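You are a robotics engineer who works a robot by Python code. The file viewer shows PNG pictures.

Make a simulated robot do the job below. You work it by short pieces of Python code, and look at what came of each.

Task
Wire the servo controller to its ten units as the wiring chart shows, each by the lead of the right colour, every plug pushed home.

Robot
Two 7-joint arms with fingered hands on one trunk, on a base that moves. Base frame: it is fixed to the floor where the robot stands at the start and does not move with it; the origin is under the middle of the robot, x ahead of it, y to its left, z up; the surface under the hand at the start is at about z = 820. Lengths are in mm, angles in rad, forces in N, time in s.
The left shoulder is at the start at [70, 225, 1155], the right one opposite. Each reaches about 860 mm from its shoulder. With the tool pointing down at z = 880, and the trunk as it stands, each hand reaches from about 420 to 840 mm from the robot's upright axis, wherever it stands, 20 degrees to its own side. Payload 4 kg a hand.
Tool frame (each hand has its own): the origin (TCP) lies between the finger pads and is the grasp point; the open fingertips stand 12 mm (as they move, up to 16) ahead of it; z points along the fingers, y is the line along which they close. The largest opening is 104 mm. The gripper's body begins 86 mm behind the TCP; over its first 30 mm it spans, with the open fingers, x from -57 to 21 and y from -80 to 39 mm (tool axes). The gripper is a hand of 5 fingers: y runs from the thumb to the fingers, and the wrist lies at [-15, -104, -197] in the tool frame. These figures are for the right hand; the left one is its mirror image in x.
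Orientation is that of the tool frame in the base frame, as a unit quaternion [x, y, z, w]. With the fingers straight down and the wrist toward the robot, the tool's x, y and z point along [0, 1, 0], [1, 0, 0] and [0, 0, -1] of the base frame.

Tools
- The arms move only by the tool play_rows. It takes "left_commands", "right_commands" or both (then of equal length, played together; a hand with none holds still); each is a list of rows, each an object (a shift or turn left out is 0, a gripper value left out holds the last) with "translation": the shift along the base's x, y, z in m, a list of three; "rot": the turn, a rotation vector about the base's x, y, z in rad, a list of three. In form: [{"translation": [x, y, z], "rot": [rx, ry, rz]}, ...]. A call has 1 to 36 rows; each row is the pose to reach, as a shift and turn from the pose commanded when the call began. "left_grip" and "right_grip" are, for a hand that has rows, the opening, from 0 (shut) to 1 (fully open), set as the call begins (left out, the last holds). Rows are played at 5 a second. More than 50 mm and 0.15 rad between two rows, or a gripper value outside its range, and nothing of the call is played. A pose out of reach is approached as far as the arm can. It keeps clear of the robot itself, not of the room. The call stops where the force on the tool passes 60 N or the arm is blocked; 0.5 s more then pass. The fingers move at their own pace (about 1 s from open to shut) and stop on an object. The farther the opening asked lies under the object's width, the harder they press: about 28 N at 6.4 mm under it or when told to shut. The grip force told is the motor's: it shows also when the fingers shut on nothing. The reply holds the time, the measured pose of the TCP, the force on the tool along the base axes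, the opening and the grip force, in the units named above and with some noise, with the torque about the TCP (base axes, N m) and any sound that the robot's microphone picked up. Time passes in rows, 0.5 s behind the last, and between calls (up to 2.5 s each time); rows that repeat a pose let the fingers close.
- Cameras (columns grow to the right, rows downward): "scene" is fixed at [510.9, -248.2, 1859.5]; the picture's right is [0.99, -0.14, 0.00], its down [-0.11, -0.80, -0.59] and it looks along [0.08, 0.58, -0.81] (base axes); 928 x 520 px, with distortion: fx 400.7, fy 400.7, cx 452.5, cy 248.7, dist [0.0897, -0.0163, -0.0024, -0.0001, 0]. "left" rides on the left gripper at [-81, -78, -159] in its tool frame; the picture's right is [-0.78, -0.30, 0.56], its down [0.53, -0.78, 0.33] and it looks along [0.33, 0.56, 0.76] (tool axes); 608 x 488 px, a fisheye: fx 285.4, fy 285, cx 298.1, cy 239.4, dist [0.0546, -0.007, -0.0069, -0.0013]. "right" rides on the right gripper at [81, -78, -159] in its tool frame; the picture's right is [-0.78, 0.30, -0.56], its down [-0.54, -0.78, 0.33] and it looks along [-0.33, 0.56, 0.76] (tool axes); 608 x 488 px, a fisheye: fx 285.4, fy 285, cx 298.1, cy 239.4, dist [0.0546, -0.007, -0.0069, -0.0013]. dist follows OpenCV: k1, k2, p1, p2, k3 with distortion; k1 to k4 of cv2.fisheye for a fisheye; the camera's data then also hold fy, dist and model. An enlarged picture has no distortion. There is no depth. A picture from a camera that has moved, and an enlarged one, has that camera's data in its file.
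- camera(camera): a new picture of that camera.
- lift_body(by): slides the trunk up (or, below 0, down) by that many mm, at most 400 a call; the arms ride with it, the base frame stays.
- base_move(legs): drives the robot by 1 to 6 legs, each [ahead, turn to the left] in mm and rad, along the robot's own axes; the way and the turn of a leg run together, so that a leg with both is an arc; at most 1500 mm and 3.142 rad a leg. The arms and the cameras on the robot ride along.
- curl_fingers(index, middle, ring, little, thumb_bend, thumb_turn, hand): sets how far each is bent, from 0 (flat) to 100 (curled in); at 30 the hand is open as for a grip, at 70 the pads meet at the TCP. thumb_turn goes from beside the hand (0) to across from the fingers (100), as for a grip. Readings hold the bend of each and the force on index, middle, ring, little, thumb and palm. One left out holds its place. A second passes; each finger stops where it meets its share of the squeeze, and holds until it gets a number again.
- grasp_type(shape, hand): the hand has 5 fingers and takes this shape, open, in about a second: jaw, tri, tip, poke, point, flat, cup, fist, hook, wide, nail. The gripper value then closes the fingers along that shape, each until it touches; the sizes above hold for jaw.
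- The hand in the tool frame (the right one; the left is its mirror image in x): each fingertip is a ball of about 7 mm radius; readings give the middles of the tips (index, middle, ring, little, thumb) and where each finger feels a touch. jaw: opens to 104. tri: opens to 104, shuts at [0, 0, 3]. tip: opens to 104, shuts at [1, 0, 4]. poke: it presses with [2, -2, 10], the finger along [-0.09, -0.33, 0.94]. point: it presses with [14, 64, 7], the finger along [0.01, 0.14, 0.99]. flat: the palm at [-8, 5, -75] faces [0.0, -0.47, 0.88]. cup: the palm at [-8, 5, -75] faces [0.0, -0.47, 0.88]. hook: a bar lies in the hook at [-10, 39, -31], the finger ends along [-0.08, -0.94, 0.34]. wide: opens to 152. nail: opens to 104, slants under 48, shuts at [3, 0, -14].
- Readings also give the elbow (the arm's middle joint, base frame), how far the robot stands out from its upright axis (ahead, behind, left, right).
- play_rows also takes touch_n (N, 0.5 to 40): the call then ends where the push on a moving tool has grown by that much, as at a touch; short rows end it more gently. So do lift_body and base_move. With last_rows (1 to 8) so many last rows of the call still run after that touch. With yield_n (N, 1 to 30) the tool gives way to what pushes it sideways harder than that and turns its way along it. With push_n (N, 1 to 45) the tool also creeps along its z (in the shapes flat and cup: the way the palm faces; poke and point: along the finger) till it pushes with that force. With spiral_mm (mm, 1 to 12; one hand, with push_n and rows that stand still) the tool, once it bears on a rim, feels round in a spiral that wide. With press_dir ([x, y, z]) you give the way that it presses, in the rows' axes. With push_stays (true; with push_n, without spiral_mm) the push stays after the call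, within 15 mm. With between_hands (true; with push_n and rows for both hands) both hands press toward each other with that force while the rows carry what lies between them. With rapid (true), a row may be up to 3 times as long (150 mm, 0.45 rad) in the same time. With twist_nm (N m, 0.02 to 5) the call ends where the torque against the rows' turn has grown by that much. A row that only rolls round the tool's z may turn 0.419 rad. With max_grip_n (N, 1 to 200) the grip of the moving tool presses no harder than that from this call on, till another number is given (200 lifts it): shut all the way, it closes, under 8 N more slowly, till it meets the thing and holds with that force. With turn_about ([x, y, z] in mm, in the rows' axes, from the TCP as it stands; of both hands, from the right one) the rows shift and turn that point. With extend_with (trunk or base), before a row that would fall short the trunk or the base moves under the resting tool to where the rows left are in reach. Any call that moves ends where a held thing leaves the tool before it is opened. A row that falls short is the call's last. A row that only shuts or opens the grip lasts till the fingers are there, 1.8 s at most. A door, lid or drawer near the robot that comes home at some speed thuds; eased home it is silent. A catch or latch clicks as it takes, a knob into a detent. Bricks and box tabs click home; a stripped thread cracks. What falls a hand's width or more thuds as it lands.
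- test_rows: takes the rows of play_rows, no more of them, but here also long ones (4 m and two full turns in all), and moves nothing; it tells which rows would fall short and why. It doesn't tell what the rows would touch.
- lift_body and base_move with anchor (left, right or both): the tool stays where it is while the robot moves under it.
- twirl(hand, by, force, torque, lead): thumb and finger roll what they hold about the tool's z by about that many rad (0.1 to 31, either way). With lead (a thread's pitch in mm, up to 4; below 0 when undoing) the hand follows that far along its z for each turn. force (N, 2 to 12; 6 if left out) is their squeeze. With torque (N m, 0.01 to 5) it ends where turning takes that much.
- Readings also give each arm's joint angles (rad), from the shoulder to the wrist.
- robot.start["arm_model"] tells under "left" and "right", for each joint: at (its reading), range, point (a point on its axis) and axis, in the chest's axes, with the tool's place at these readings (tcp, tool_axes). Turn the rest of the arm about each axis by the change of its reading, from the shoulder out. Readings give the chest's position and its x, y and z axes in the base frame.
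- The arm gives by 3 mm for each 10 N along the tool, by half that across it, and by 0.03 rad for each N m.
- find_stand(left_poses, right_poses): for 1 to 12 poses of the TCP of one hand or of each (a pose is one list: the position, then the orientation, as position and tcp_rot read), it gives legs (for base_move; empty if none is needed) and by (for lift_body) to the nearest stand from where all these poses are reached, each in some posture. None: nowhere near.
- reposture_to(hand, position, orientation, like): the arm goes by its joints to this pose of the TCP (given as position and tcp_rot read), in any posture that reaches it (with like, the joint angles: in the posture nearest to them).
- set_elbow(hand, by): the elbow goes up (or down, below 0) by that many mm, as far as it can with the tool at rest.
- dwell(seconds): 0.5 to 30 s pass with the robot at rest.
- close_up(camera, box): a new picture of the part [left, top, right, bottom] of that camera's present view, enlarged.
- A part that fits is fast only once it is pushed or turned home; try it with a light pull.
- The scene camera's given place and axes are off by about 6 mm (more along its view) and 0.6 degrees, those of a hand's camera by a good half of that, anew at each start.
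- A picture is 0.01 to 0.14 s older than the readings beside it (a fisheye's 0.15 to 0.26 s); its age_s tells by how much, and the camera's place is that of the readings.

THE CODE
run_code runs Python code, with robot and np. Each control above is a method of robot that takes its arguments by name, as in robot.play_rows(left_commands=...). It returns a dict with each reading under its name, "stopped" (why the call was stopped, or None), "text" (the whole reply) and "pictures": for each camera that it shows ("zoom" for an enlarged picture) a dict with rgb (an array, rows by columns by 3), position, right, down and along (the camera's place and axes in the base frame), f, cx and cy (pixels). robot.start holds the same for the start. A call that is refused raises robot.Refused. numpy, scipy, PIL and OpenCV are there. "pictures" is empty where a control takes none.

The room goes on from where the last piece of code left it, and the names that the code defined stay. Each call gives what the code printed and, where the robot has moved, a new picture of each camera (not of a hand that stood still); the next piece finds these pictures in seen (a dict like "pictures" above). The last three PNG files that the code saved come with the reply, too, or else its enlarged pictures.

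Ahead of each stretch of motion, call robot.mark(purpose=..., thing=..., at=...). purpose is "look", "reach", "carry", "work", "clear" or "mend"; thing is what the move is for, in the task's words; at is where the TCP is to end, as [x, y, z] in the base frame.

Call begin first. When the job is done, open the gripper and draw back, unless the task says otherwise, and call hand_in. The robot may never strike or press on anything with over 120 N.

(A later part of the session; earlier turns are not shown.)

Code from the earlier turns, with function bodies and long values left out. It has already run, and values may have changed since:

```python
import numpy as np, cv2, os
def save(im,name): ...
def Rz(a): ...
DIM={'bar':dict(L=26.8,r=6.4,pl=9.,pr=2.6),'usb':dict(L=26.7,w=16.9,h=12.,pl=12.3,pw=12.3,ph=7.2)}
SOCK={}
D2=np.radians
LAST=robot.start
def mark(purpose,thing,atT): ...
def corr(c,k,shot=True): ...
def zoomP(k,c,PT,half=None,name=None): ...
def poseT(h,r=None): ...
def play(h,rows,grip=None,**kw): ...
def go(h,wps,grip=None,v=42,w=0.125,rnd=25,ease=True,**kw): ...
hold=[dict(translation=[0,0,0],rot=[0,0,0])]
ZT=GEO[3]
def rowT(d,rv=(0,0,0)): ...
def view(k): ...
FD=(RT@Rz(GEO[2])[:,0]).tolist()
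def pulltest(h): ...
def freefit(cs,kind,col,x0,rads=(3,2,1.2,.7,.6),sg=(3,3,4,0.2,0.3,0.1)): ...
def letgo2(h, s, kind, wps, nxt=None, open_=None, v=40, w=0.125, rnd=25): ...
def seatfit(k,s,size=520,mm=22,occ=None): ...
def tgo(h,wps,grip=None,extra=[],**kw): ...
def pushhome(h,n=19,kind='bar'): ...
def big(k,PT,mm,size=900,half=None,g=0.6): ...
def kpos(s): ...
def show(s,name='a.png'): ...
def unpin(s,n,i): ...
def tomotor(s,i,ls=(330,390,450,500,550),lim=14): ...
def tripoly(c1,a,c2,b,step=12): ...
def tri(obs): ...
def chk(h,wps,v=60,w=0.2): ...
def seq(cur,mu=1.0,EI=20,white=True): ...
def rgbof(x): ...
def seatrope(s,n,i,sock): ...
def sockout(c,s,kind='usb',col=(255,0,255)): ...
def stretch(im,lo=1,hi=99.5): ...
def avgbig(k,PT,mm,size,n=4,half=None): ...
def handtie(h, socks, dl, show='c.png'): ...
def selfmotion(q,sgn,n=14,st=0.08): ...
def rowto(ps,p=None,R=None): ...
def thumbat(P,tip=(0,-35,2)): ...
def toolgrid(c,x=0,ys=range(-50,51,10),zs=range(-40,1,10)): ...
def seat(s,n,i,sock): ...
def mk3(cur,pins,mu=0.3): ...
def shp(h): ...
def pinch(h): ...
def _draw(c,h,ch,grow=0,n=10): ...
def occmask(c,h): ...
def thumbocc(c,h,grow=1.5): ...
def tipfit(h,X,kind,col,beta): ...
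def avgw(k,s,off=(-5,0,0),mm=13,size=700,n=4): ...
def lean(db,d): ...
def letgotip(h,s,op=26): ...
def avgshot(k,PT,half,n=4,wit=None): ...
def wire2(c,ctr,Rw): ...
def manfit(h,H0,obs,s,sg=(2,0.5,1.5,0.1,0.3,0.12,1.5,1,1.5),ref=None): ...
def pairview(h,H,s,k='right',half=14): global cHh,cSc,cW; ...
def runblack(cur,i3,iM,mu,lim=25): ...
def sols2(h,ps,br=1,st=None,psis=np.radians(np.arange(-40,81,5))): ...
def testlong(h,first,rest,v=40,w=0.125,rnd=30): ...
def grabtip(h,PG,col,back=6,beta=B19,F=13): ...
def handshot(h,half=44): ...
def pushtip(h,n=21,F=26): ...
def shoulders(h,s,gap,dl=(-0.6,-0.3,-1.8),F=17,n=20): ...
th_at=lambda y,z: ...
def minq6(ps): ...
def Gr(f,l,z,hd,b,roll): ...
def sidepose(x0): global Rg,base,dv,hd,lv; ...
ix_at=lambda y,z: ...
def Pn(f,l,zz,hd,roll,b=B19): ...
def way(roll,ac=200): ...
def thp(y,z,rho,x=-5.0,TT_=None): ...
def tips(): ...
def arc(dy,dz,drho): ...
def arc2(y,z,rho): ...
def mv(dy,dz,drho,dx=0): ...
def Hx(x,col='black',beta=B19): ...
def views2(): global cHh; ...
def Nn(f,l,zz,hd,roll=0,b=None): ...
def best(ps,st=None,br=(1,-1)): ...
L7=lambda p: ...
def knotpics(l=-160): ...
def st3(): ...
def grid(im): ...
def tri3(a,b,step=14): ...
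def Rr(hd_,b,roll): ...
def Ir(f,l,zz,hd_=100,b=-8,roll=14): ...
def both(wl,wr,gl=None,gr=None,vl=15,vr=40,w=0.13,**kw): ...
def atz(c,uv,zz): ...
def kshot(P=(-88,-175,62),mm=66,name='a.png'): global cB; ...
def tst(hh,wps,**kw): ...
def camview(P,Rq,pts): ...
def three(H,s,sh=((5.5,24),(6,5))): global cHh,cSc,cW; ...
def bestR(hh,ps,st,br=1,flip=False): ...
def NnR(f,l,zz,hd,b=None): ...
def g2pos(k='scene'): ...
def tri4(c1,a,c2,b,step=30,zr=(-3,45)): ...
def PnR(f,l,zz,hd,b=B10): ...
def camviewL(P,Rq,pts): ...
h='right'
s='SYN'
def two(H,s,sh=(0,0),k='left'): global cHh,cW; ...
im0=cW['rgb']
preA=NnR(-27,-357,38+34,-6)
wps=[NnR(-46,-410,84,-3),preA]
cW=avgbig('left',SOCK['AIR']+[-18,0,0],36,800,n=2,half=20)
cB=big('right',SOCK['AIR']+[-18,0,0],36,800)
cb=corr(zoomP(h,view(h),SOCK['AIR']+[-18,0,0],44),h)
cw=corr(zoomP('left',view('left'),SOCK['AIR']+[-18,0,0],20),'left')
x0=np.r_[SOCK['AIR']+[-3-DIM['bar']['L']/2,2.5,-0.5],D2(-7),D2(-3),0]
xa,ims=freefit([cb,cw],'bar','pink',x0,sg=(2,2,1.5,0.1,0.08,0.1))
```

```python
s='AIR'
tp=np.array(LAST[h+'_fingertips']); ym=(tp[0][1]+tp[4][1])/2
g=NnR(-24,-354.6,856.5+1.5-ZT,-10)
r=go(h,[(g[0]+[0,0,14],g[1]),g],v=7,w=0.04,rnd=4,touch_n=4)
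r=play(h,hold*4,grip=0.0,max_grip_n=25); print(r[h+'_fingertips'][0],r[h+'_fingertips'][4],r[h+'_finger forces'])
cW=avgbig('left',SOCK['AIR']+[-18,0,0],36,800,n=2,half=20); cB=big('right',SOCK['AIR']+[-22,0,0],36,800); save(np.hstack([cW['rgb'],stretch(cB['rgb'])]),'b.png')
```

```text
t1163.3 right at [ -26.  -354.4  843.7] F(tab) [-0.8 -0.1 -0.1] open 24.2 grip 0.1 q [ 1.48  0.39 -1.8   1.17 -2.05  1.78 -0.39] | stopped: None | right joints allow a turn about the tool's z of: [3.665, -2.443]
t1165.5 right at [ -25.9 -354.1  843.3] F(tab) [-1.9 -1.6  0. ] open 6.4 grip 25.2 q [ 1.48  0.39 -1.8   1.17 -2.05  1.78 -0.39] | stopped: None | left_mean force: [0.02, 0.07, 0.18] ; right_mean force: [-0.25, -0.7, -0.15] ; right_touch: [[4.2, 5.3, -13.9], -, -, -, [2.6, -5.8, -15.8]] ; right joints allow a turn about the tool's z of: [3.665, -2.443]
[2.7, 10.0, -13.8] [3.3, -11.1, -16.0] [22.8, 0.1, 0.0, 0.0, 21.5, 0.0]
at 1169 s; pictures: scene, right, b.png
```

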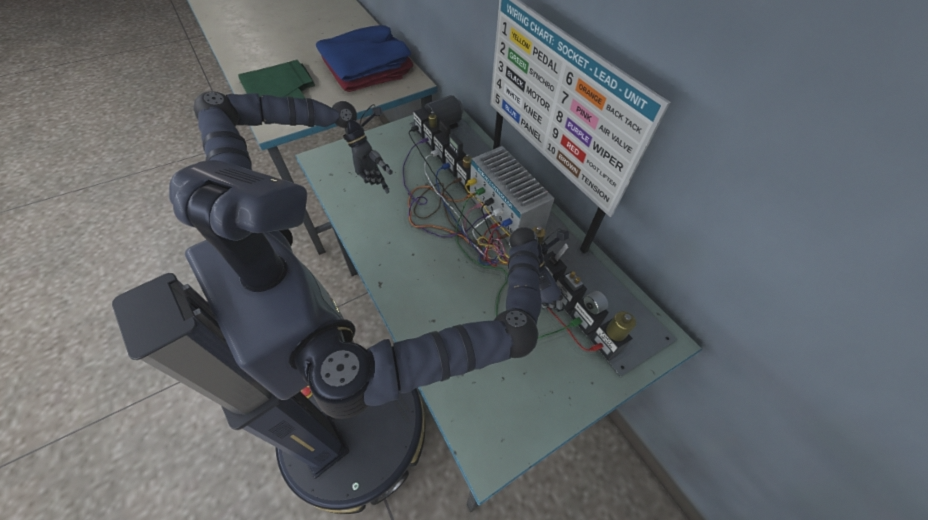

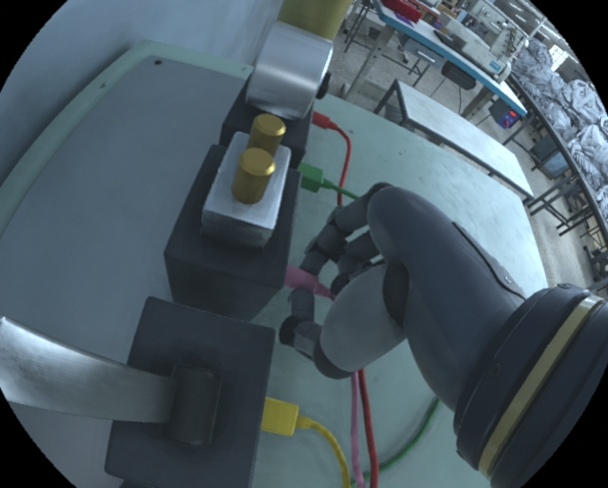

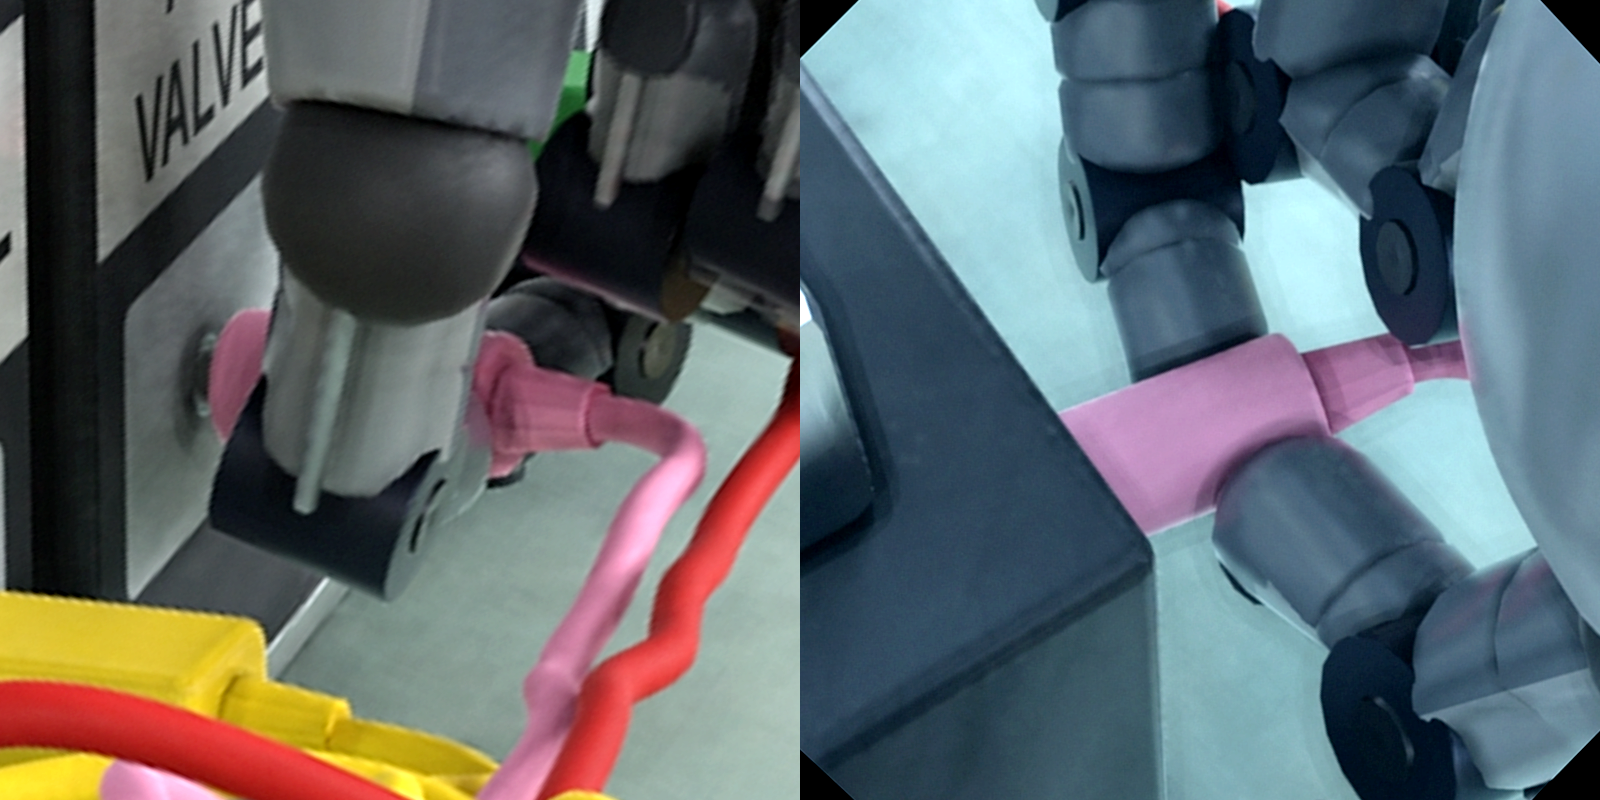

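```python
mark('mend','pink plug in AIR VALVE: press it home again',NnR(-20,-360.4,39,2)[0])
p,R=poseT(h); pin=p+R@np.array([3,-0.5,-14.9]); print(pin)
Rn=Rz(D2(11))@R; Pn_=np.array([pin[0]+0.5,-360.8,pin[2]-0.6])-Rn@np.array([3,-0.5,-14.9])
r=go(h,[(Pn_,Rn)],v=2,w=0.04)
sn,d=pushhome(h,n=19,kind='bar')
cW=avgbig('left',SOCK['AIR']+[-18,0,0],36,800,n=2,half=20); cB=big('right',SOCK['AIR']+[-22,0,0],36,800); save(np.hstack([cW['rgb'],stretch(cB['rgb'])]),'b.png')
```

```text
[ -25.685 -353.791  858.494]
t1170.9 right at [ -26.5 -357.6  842.7] F(tab) [-4.2  3.8  0.3] open 6.3 grip 25.0 q [ 1.5   0.48 -1.83  1.31 -2.11  1.7  -0.49] | stopped: None | right_touch: [[4.4, 5.4, -14.9], -, -, -, [2.5, -7.7, -15.5]] ; right joints allow a turn about the tool's z of: [3.84, -2.269]
t1173.5 right at [ -18.9 -360.2  843.1] F(tab) [-16.4   1.1   0.2] open 6.4 grip 24.8 q [ 1.5   0.46 -1.83  1.26 -2.11  1.68 -0.51] | stopped: None | left_mean force: [0.18, -0.04, -0.24] ; right_mean force: [-14.01, -3.76, -0.06] ; right_touch: [[4.5, 4.8, -15.0], -, -, -, [0.6, -7.8, -15.9]] ; right joints allow a turn about the tool's z of: [4.014, -2.269]
push: went [ 7.6 -2.7  0.4] snap False
at 1177 s; pictures: scene, right, b.png
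```

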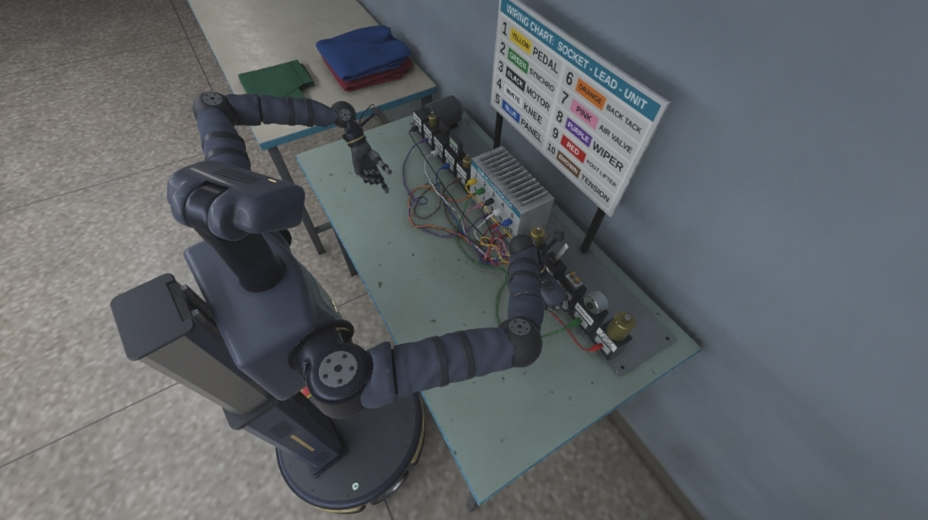

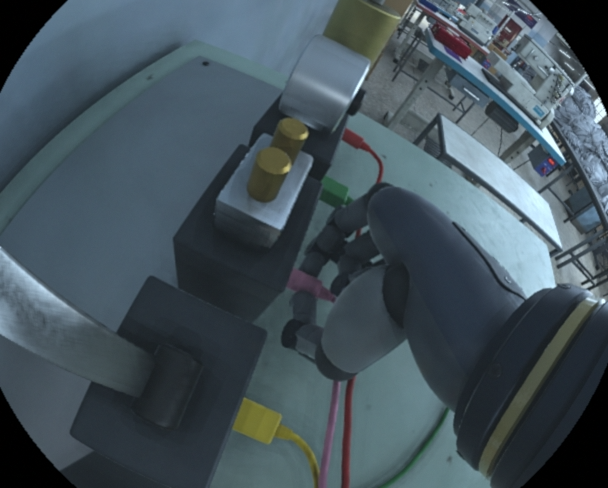

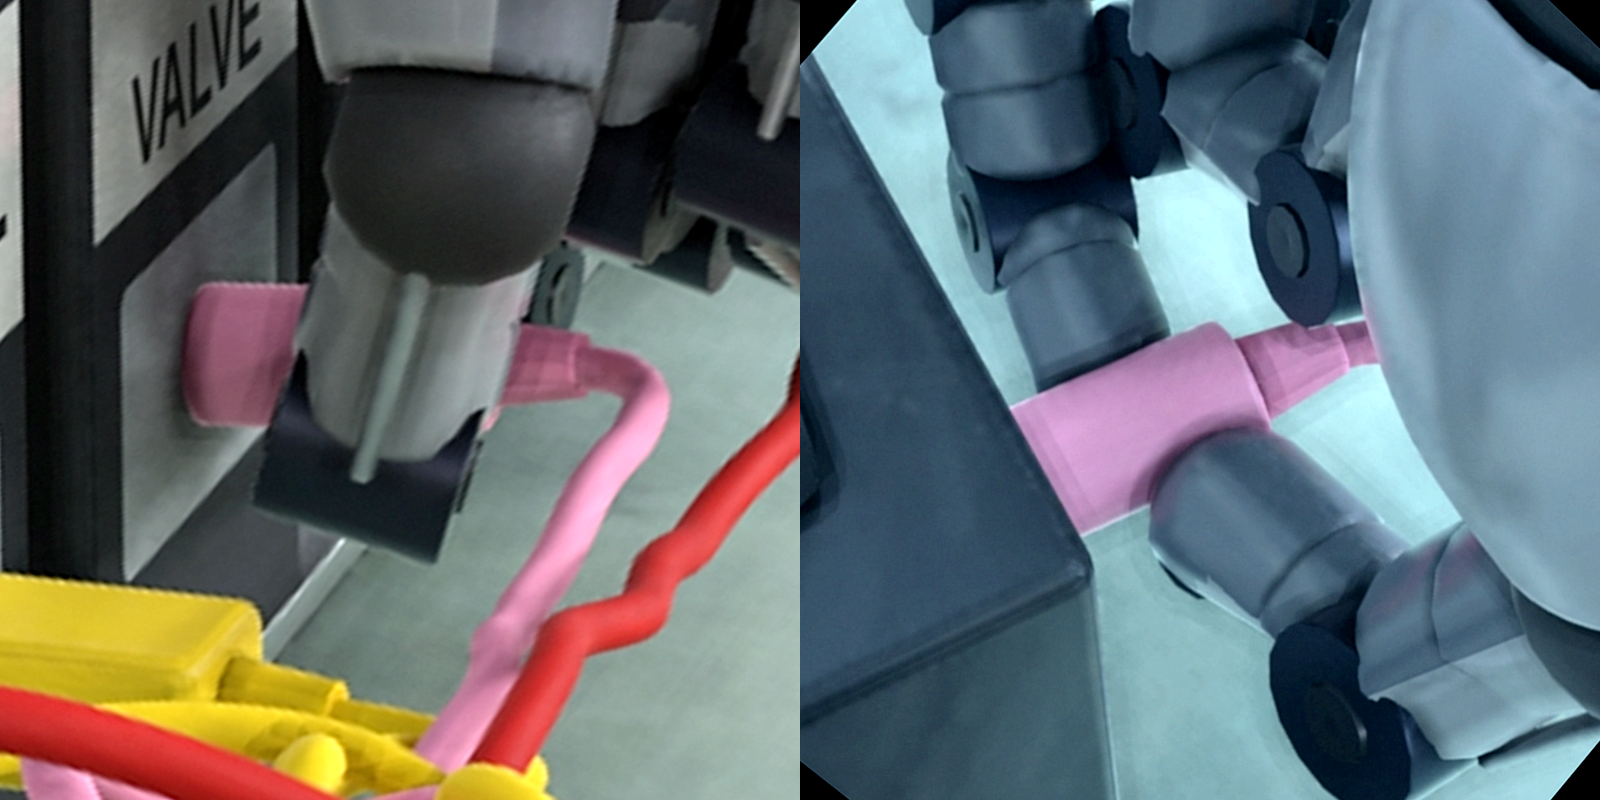

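```python
im0=cW['rgb']
d=pulltest(h)
cW=avgbig('left',SOCK['AIR']+[-18,0,0],36,800,n=2,half=20); save(np.hstack([im0,cW['rgb']]),'b.png')
c=avgbig('left',[-70,-130,ZT+50],150,1000,n=1); save(c['rgb'],'a.png')
```

```text
t1180.2 right at [ -24.  -358.9  842.3] F(tab) [ 5.4  3.1 -0.1] open 5.5 grip 25.2 q [ 1.5   0.48 -1.83  1.31 -2.11  1.69 -0.49] | stopped: None | left_mean force: [-0.29, 0.02, 0.1] ; right_mean force: [-0.83, 2.49, 0.23] ; right_touch: [[3.8, 4.6, -15.1], -, -, -, [5.2, -7.9, -16.3]] ; right joints allow a turn about the tool's z of: [3.84, -2.269]
pull: went [-5.6  0.8 -0.4]
at 1184 s; pictures: scene, right, b.png, a.png
```

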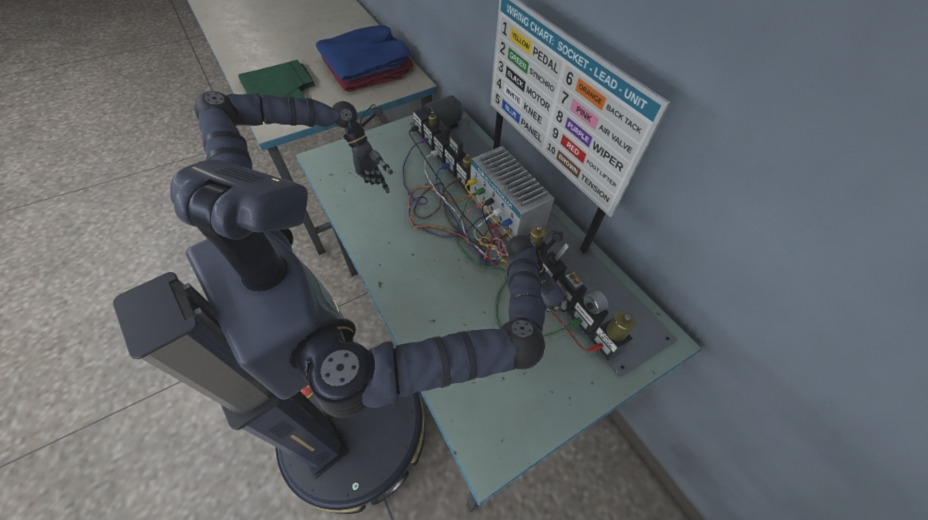

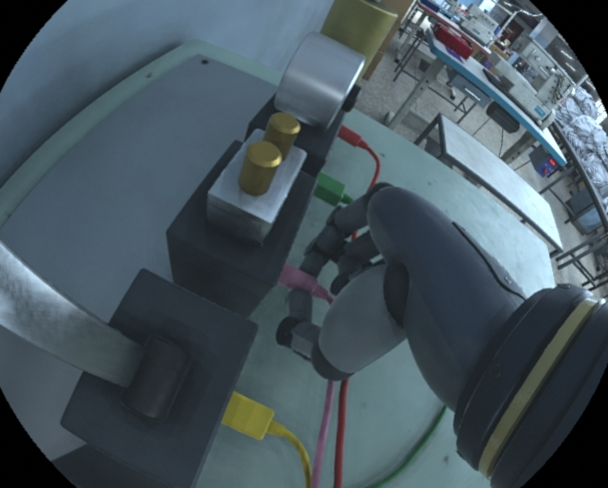

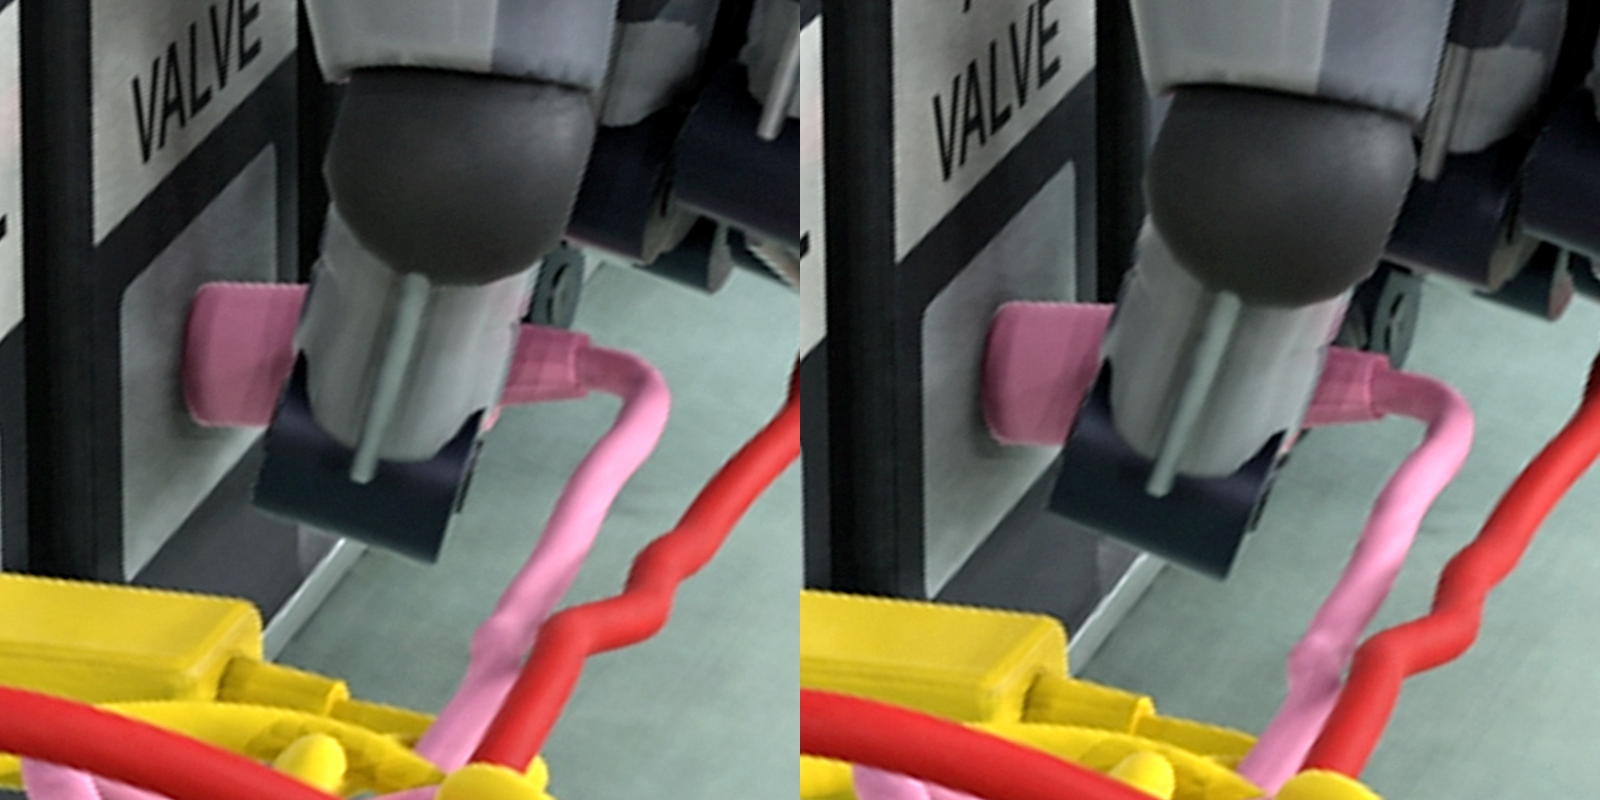

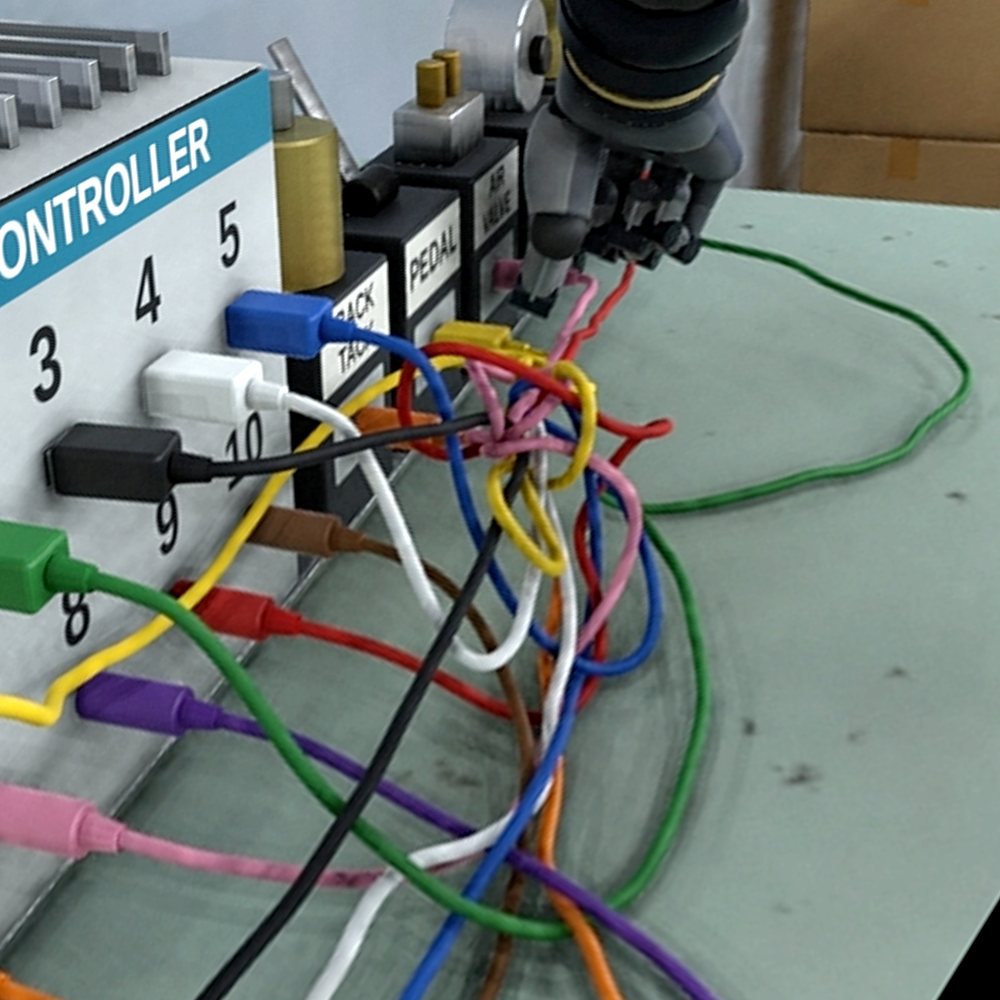

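```python
B8=D2(9)
p,R=poseT(h); mark('clear','pink plug in AIR VALVE',p+[-12,0,40])
r=play(h,[rowT([1.5,0.5,0])]*2+[rowT(d) for d in ([1,0.5,4],[0,0.5,12],[-3,1,24],[-8,3,36],[-12,6,42])],grip=24/104)
cW=avgbig('left',SOCK['AIR']+[-18,0,0],30,700,n=2,half=18); imA=cW['rgb']
mark('mend','yellow plug in PEDAL: press it home again',NnR(-22,-278,39,0,B8)[0])
r=tgo(h,[NnR(-38,-310,82,0,B8),NnR(-34,-278,76,0,B8)],grip=26/104,v=22,w=0.06)
cB=big('right',SOCK['PEDAL']+[-14,0,0],30,700); cB2=big('right',SOCK['AIR']+[-14,0,0],30,700); save(np.hstack([imA,stretch(cB2['rgb']),stretch(cB['rgb'])]),'a.png')
```

```text
t1186.8 right at [ -36.7 -355.8  886.6] F(tab) [-0.2  0.1 -0.5] open 24.2 grip 0.0 q [ 1.57  0.51 -1.81  1.41 -2.07  1.78 -0.48] | stopped: None | right joints allow a turn about the tool's z of: [3.84, -2.269]
t1190.5 right at [ -38.2 -278.3  879.7] F(tab) [ 0.2  0.2 -0.2] open 25.9 grip 0.1 q [ 1.56  0.25 -1.83  1.14 -1.93  1.82 -0.53] | stopped: None | right joints allow a turn about the tool's z of: [1.222, -2.269]
at 1193 s; pictures: scene, right
```

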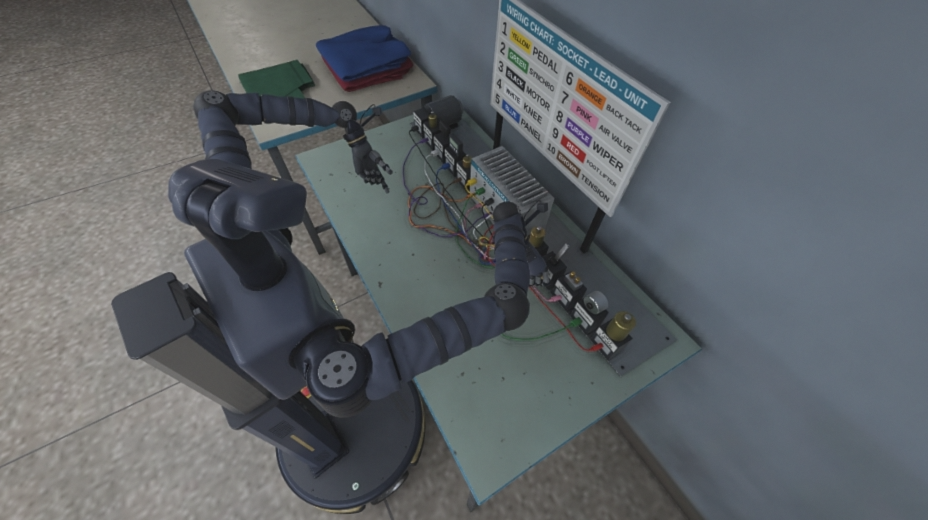

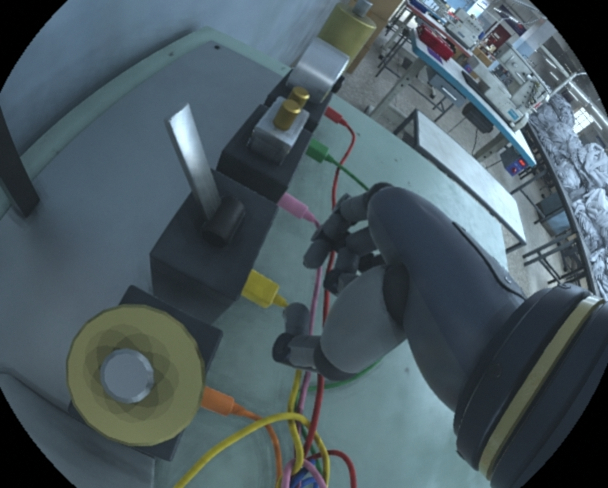

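```python
row1=[avgbig('scene',SOCK[s_]+[-12,0,0],24,520,n=2,half=12)['rgb'] for s_ in ('AIR','SYN','FOOT')]
row2=[avgbig('left',SOCK[s_]+[-12,0,0],24,520,n=2,half=14)['rgb'] for s_ in ('PEDAL','AIR','BACK')]
row3=[stretch(big('right',SOCK[s_]+[-12,0,0],24,520)['rgb']) for s_ in ('PEDAL','AIR','BACK')]
save(np.vstack([np.hstack(row1),np.hstack(row2),np.hstack(row3)]),'a.png')
for k in ('right',):
    for s_ in ('PEDAL','AIR','BACK'):
        o=seatfit(k,s_)
```

```text
tie: no socket seen
PEDAL tied False gap 0.32 dz 0.43 yaw -4.0 droop -0.2 [0.18 0.2  0.44]
tie: no socket seen
AIR tied False gap -0.06 dz 0.22 yaw -3.1 droop 1.6 [0.22 0.26 0.33]
tie: no socket seen
BACK tied False gap -0.79 dz -0.17 yaw -0.0 droop 1.6 [0.31 0.17 0.58]
at 1213 s; pictures: a.png
```

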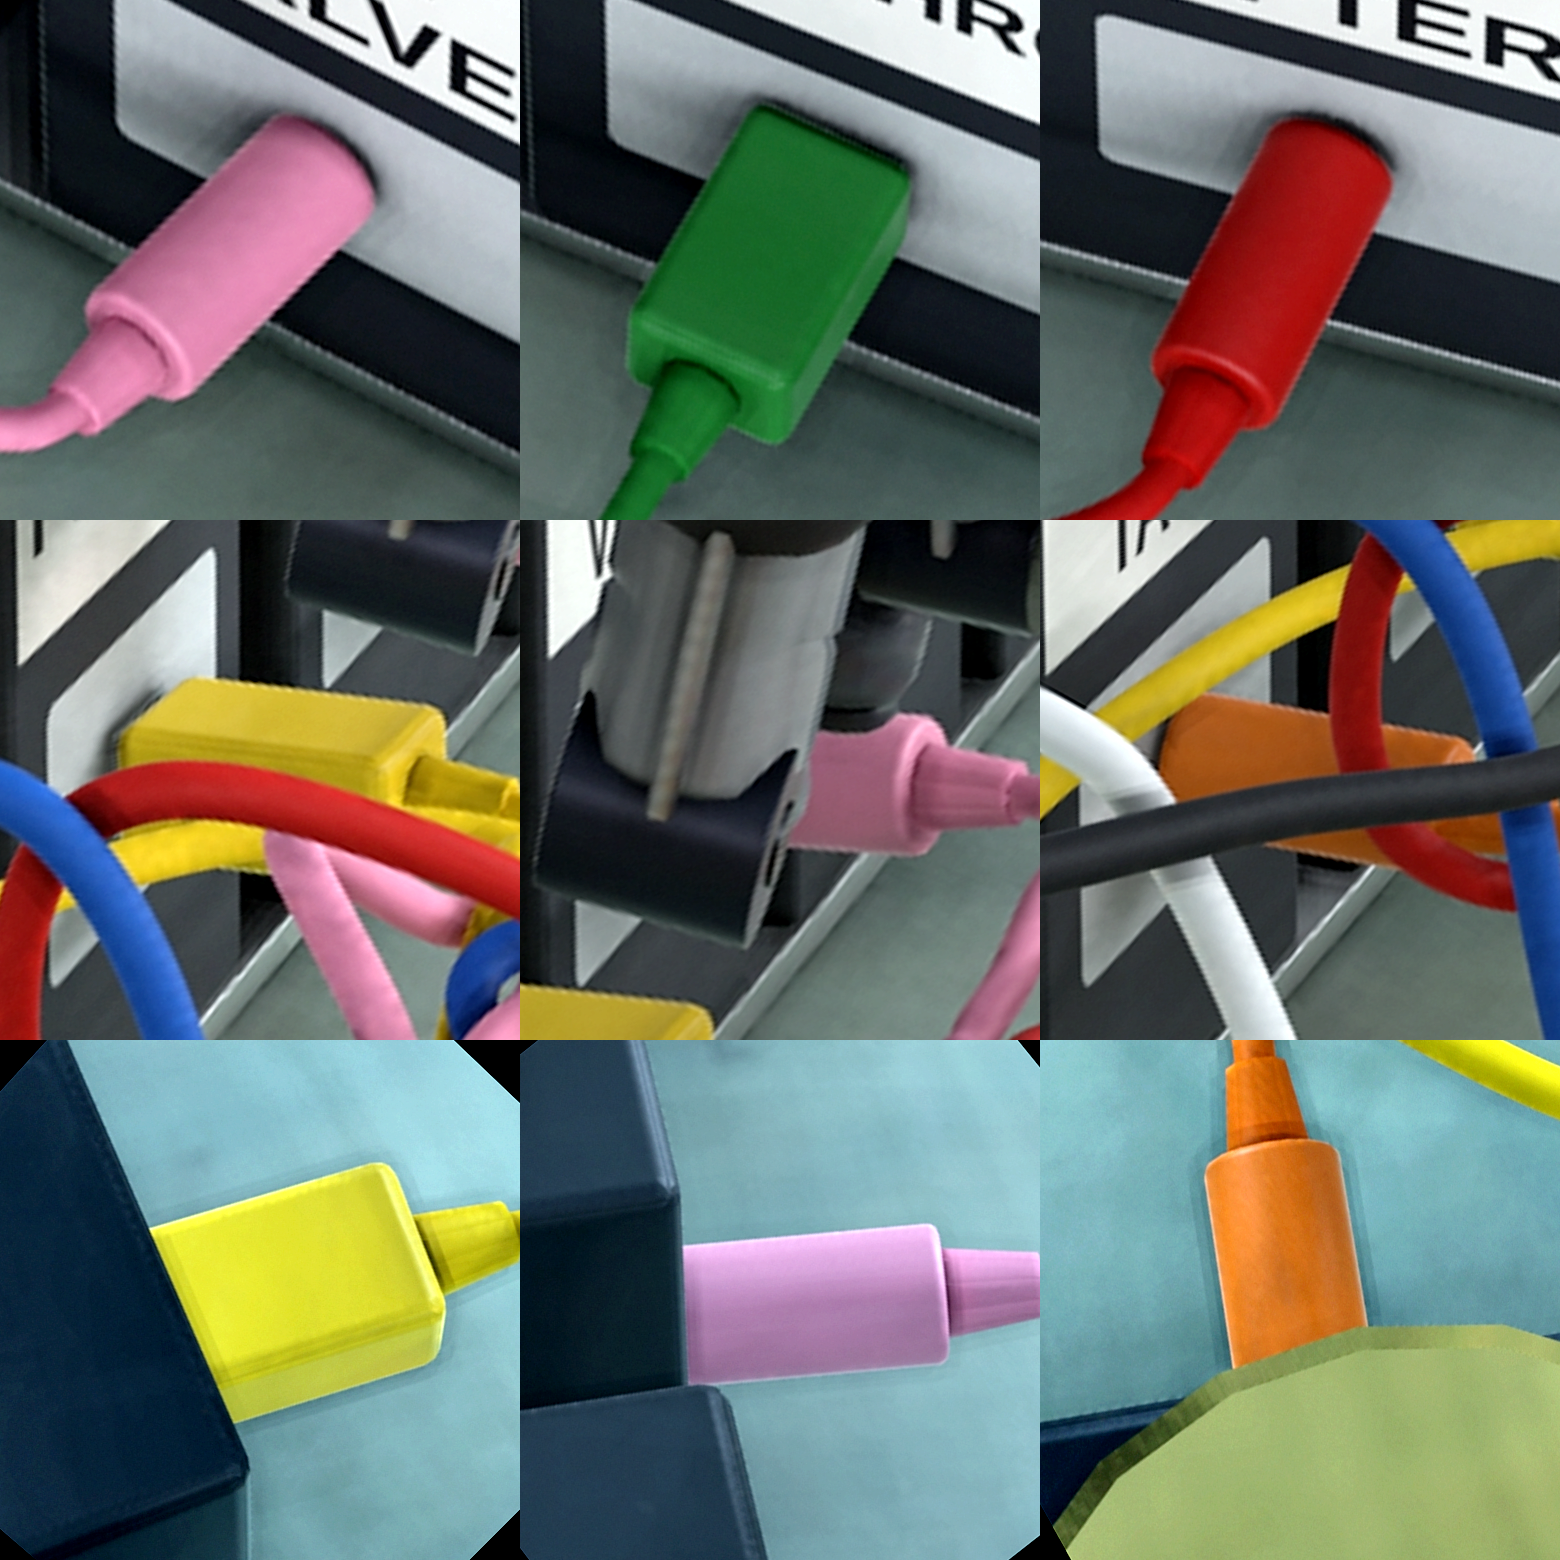

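```python
s='PEDAL'; print(SOCK[s])
g=NnR(-22.5,SOCK[s][1]+1.8,856.6+2.0-ZT,-2,B8)
r=go(h,[(g[0]+[-1,0,15],g[1]),g],v=8,w=0.04,rnd=5,touch_n=4)
r=play(h,hold*4,grip=0.0,max_grip_n=26); print(r[h+'_fingertips'][0],r[h+'_fingertips'][4],r[h+'_finger forces'])
cW=avgbig('left',SOCK[s]+[-18,0,0],36,800,n=1,half=20); cB=big('right',SOCK[s]+[-22,0,0],36,800); save(np.hstack([cW['rgb'],stretch(cB['rgb'])]),'b.png')
```

```text
[  -0.528 -278.409  856.57 ]
t1216.8 right at [ -23.5 -275.8  845.3] F(tab) [-0.8  0.9  0.7] open 25.9 grip 0.0 q [ 1.5   0.19 -1.84  0.99 -1.95  1.75 -0.55] | stopped: None | right joints allow a turn about the tool's z of: [0.698, -2.269]
t1219.4 right at [ -23.4 -276.1  845.3] F(tab) [ 3.5 -0.   1.7] open 11.0 grip 26.0 q [ 1.5   0.2  -1.84  1.   -1.95  1.75 -0.55] | stopped: None | left_mean force: [0.12, -0.2, 0.1] ; right_mean force: [0.38, -0.44, 0.47] ; right_touch: [[-0.1, 7.6, -7.8], -, -, -, [0.6, -9.3, -9.3]] ; right joints allow a turn about the tool's z of: [0.698, -2.269]
[3.2, 13.1, -12.2] [3.9, -14.1, -15.1] [23.4, 0.0, 0.0, 0.1, 23.8, 0.0]
at 1222 s; pictures: scene, right, b.png
```

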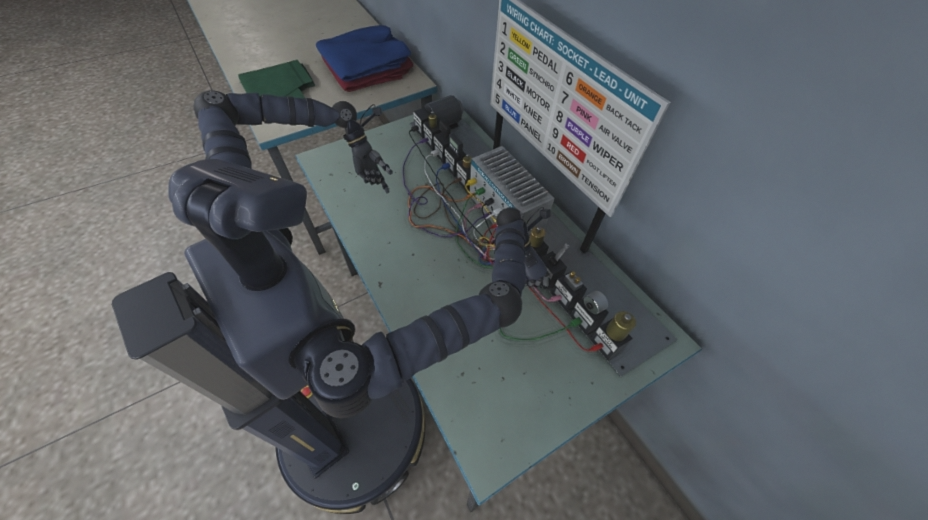

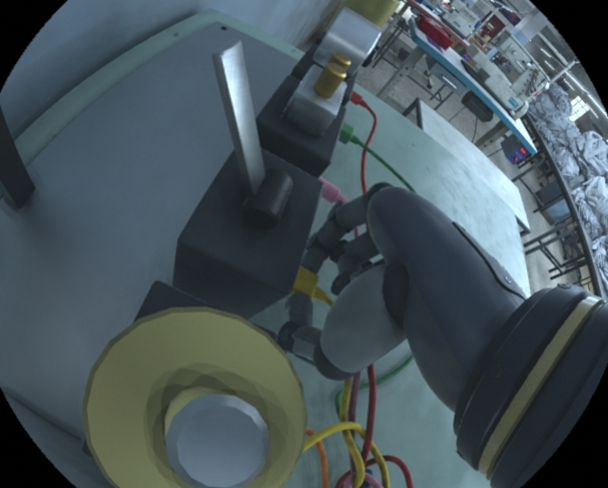

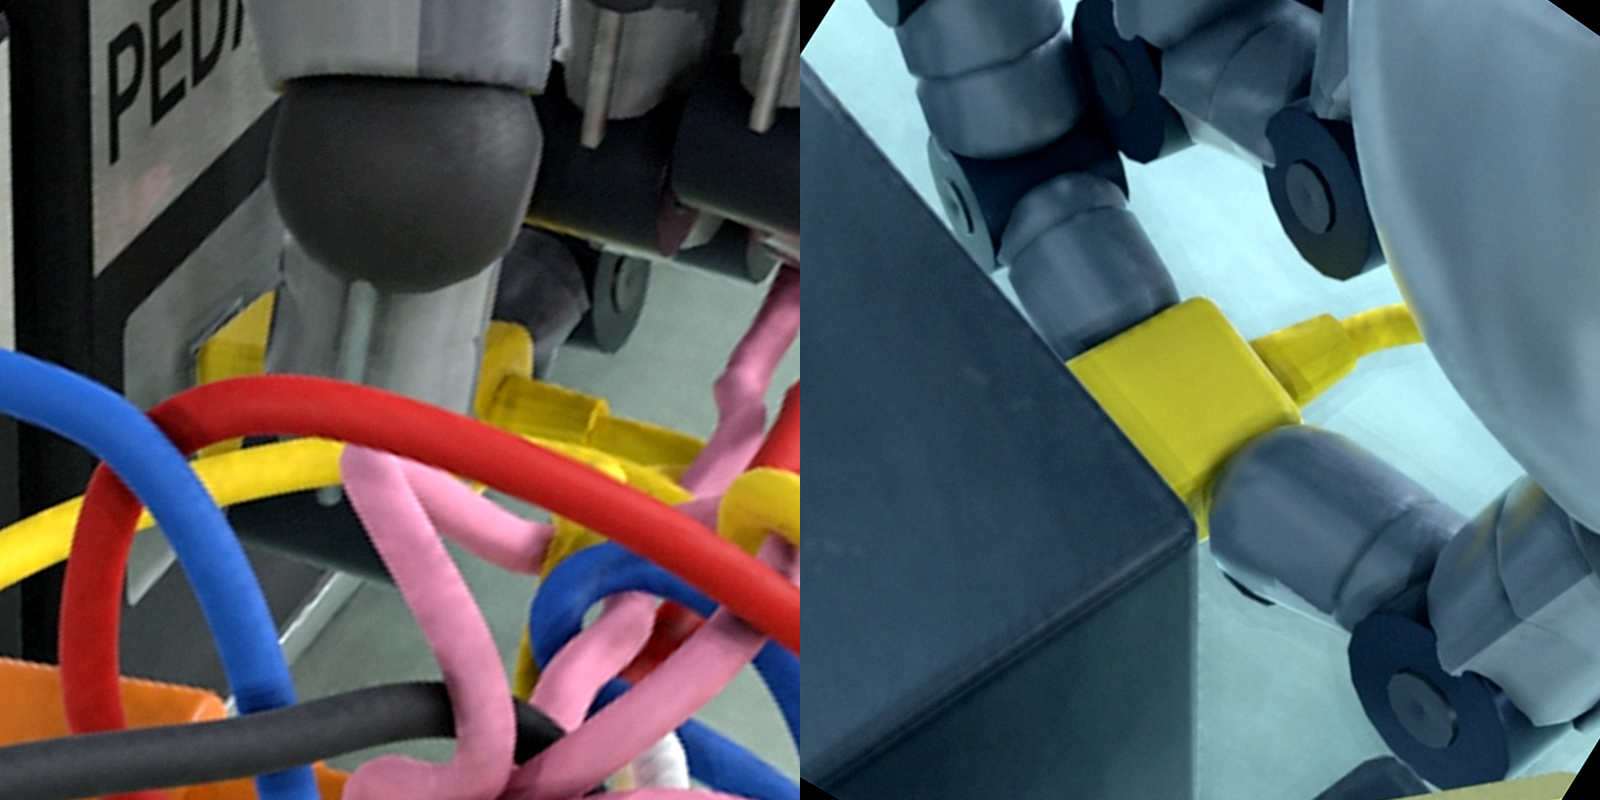

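```python
im0=cW['rgb']; p0=poseT(h)[0]
rows=[rowT((d,-1.7*min(1,(i+1)/3),0),(0,0,D2(3)*min(1,(i+1)/3))) for i,d in enumerate([0.5,1,2,3,3,3,3,3,3,3,3])]
r=play(h,rows,push_n=22,press_dir=FD); print((poseT(h)[0]-p0).round(1))
cW=avgbig('left',SOCK[s]+[-18,0,0],36,800,n=1,half=20); im1=cW['rgb']
save(np.hstack([im0,im1]),'b.png')
```

```text
t1226.3 right at [ -12.5 -278.1  843.7] F(tab) [-16.9  -1.6   0.2] open 10.5 grip 26.2 q [ 1.5   0.18 -1.86  0.94 -1.96  1.71 -0.62] | stopped: None | left_mean force: [-0.13, -0.18, -0.05] ; right_mean force: [-15.69, -8.37, 1.2] ; right_touch: [[3.3, 8.7, -12.3], -, -, -, [-3.5, -8.2, -11.3]] ; right joints allow a turn about the tool's z of: [0.524, -2.269]
[10.6 -1.6 -1.1]
at 1227 s; pictures: scene, right, b.png
```

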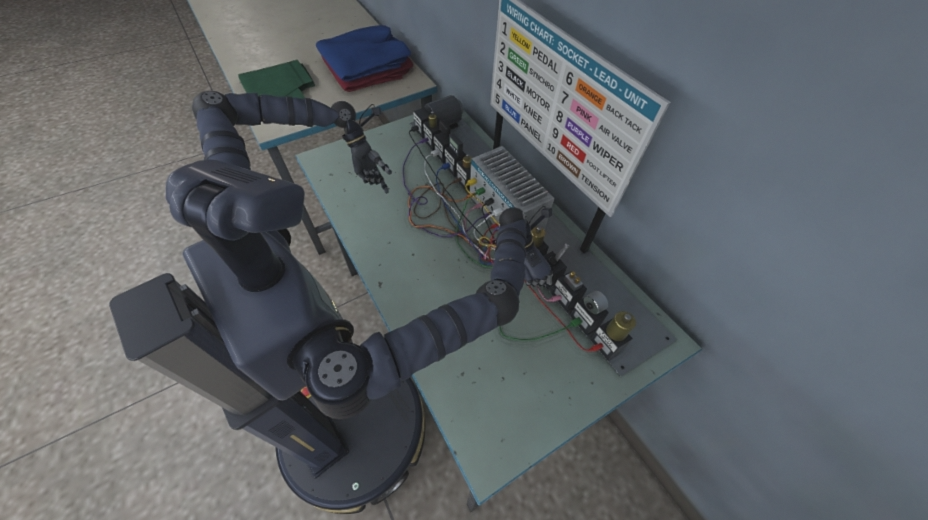

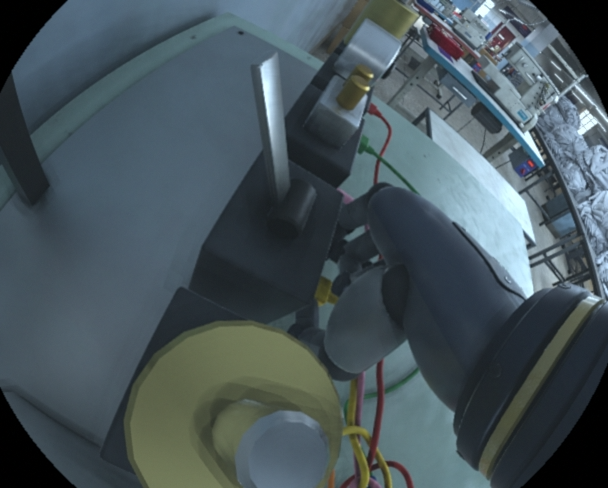

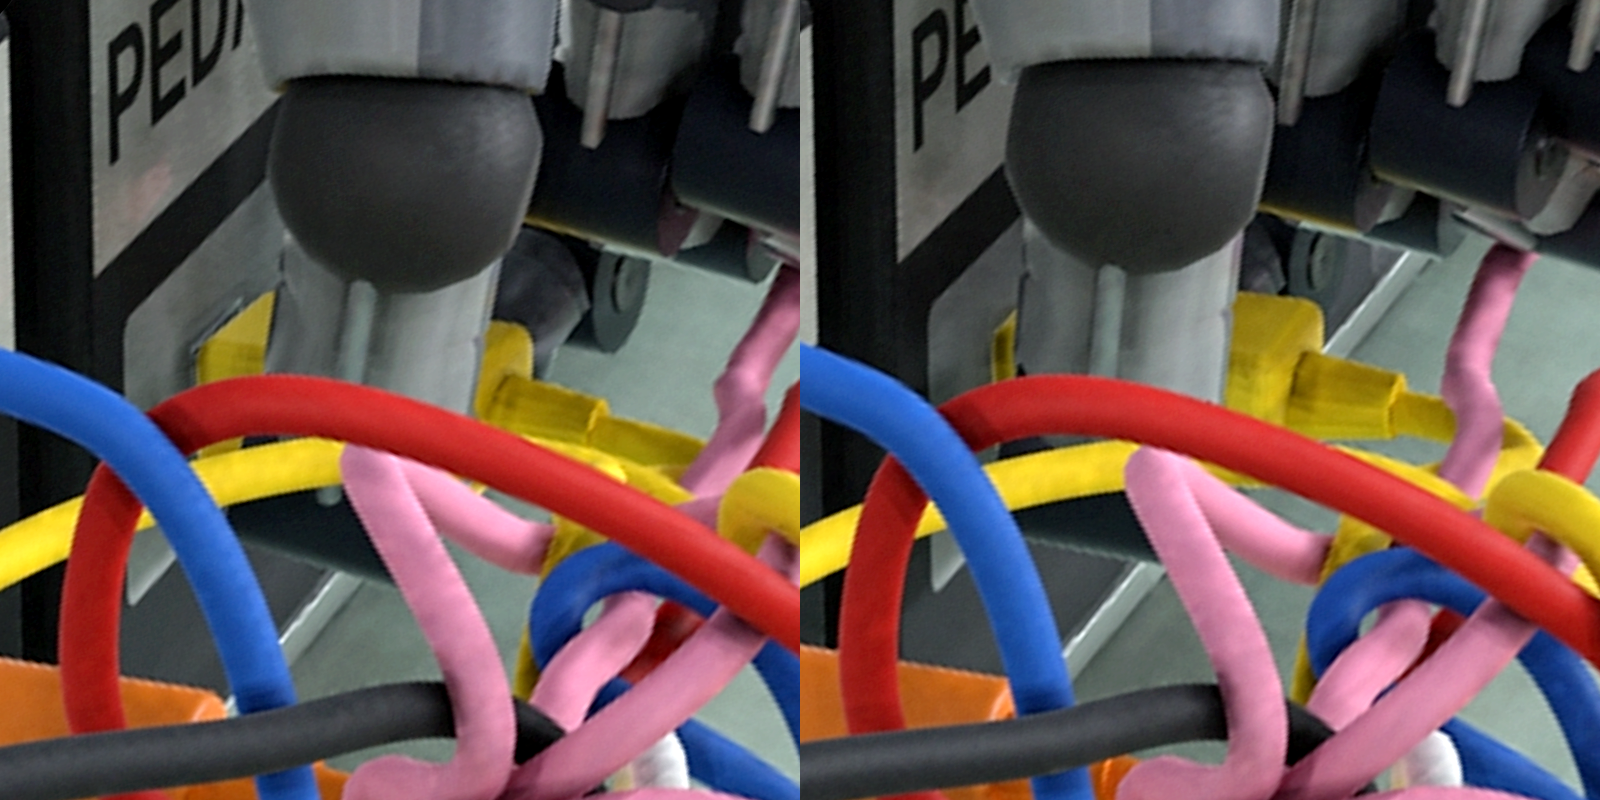

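```python
d=pulltest(h)
cW=avgbig('left',SOCK[s]+[-18,0,0],36,800,n=1,half=20); im2=cW['rgb']
p,R=poseT(h); mark('clear','yellow plug in PEDAL',p+[-60,0,70])
r=play(h,[rowT([0.5,0,0])]*2+[rowT(d) for d in ([-0.5,0,4],[-3,0,12],[-8,0,24],[-18,0,40],[-34,0,56],[-50,0,66],[-60,0,70])],grip=26/104)
cW=avgbig('left',SOCK[s]+[-18,0,0],36,800,n=1,half=20); save(np.hstack([im2,cW['rgb']]),'b.png')
row3=[stretch(big('right',SOCK[s_]+[-12,0,0],24,520)['rgb']) for s_ in ('BACK','PEDAL','AIR')]; save(np.hstack(row3),'a.png')
```

```text
t1230.8 right at [ -16.4 -278.7  844.8] F(tab) [ 3.8  0.2 -0.2] open 10.1 grip 26.3 q [ 1.5   0.2  -1.85  0.99 -1.96  1.72 -0.6 ] | stopped: None | left_mean force: [0.12, -0.27, 0.16] ; right_mean force: [0.91, -0.1, 0.53] ; right_touch: [[5.0, 8.4, -12.5], -, -, -, [0.5, -8.2, -12.5]] ; right joints allow a turn about the tool's z of: [0.698, -2.269]
pull: went [-3.9 -0.7  1.1]
t1235.3 right at [ -78.8 -277.9  915.9] F(tab) [ 0.2 -0.3  0.2] open 27.7 grip 0.0 q [ 1.74  0.32 -1.96  1.4  -1.74  1.8  -0.39] | stopped: None | right joints allow a turn about the tool's z of: [3.665, -2.269]
fuse: readings differ [ 3.974  1.665 -1.52 ]
fuse: readings differ [ 3.967  1.68  -1.527]
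fuse: readings differ [ 3.967  1.681 -1.527]
fuse: readings differ [ 3.967  1.68  -1.527]
fuse: readings differ [ 3.97   1.676 -1.525]
fuse: readings differ [ 3.967  1.68  -1.527]
at 1240 s; pictures: scene, right, b.png, a.png
```

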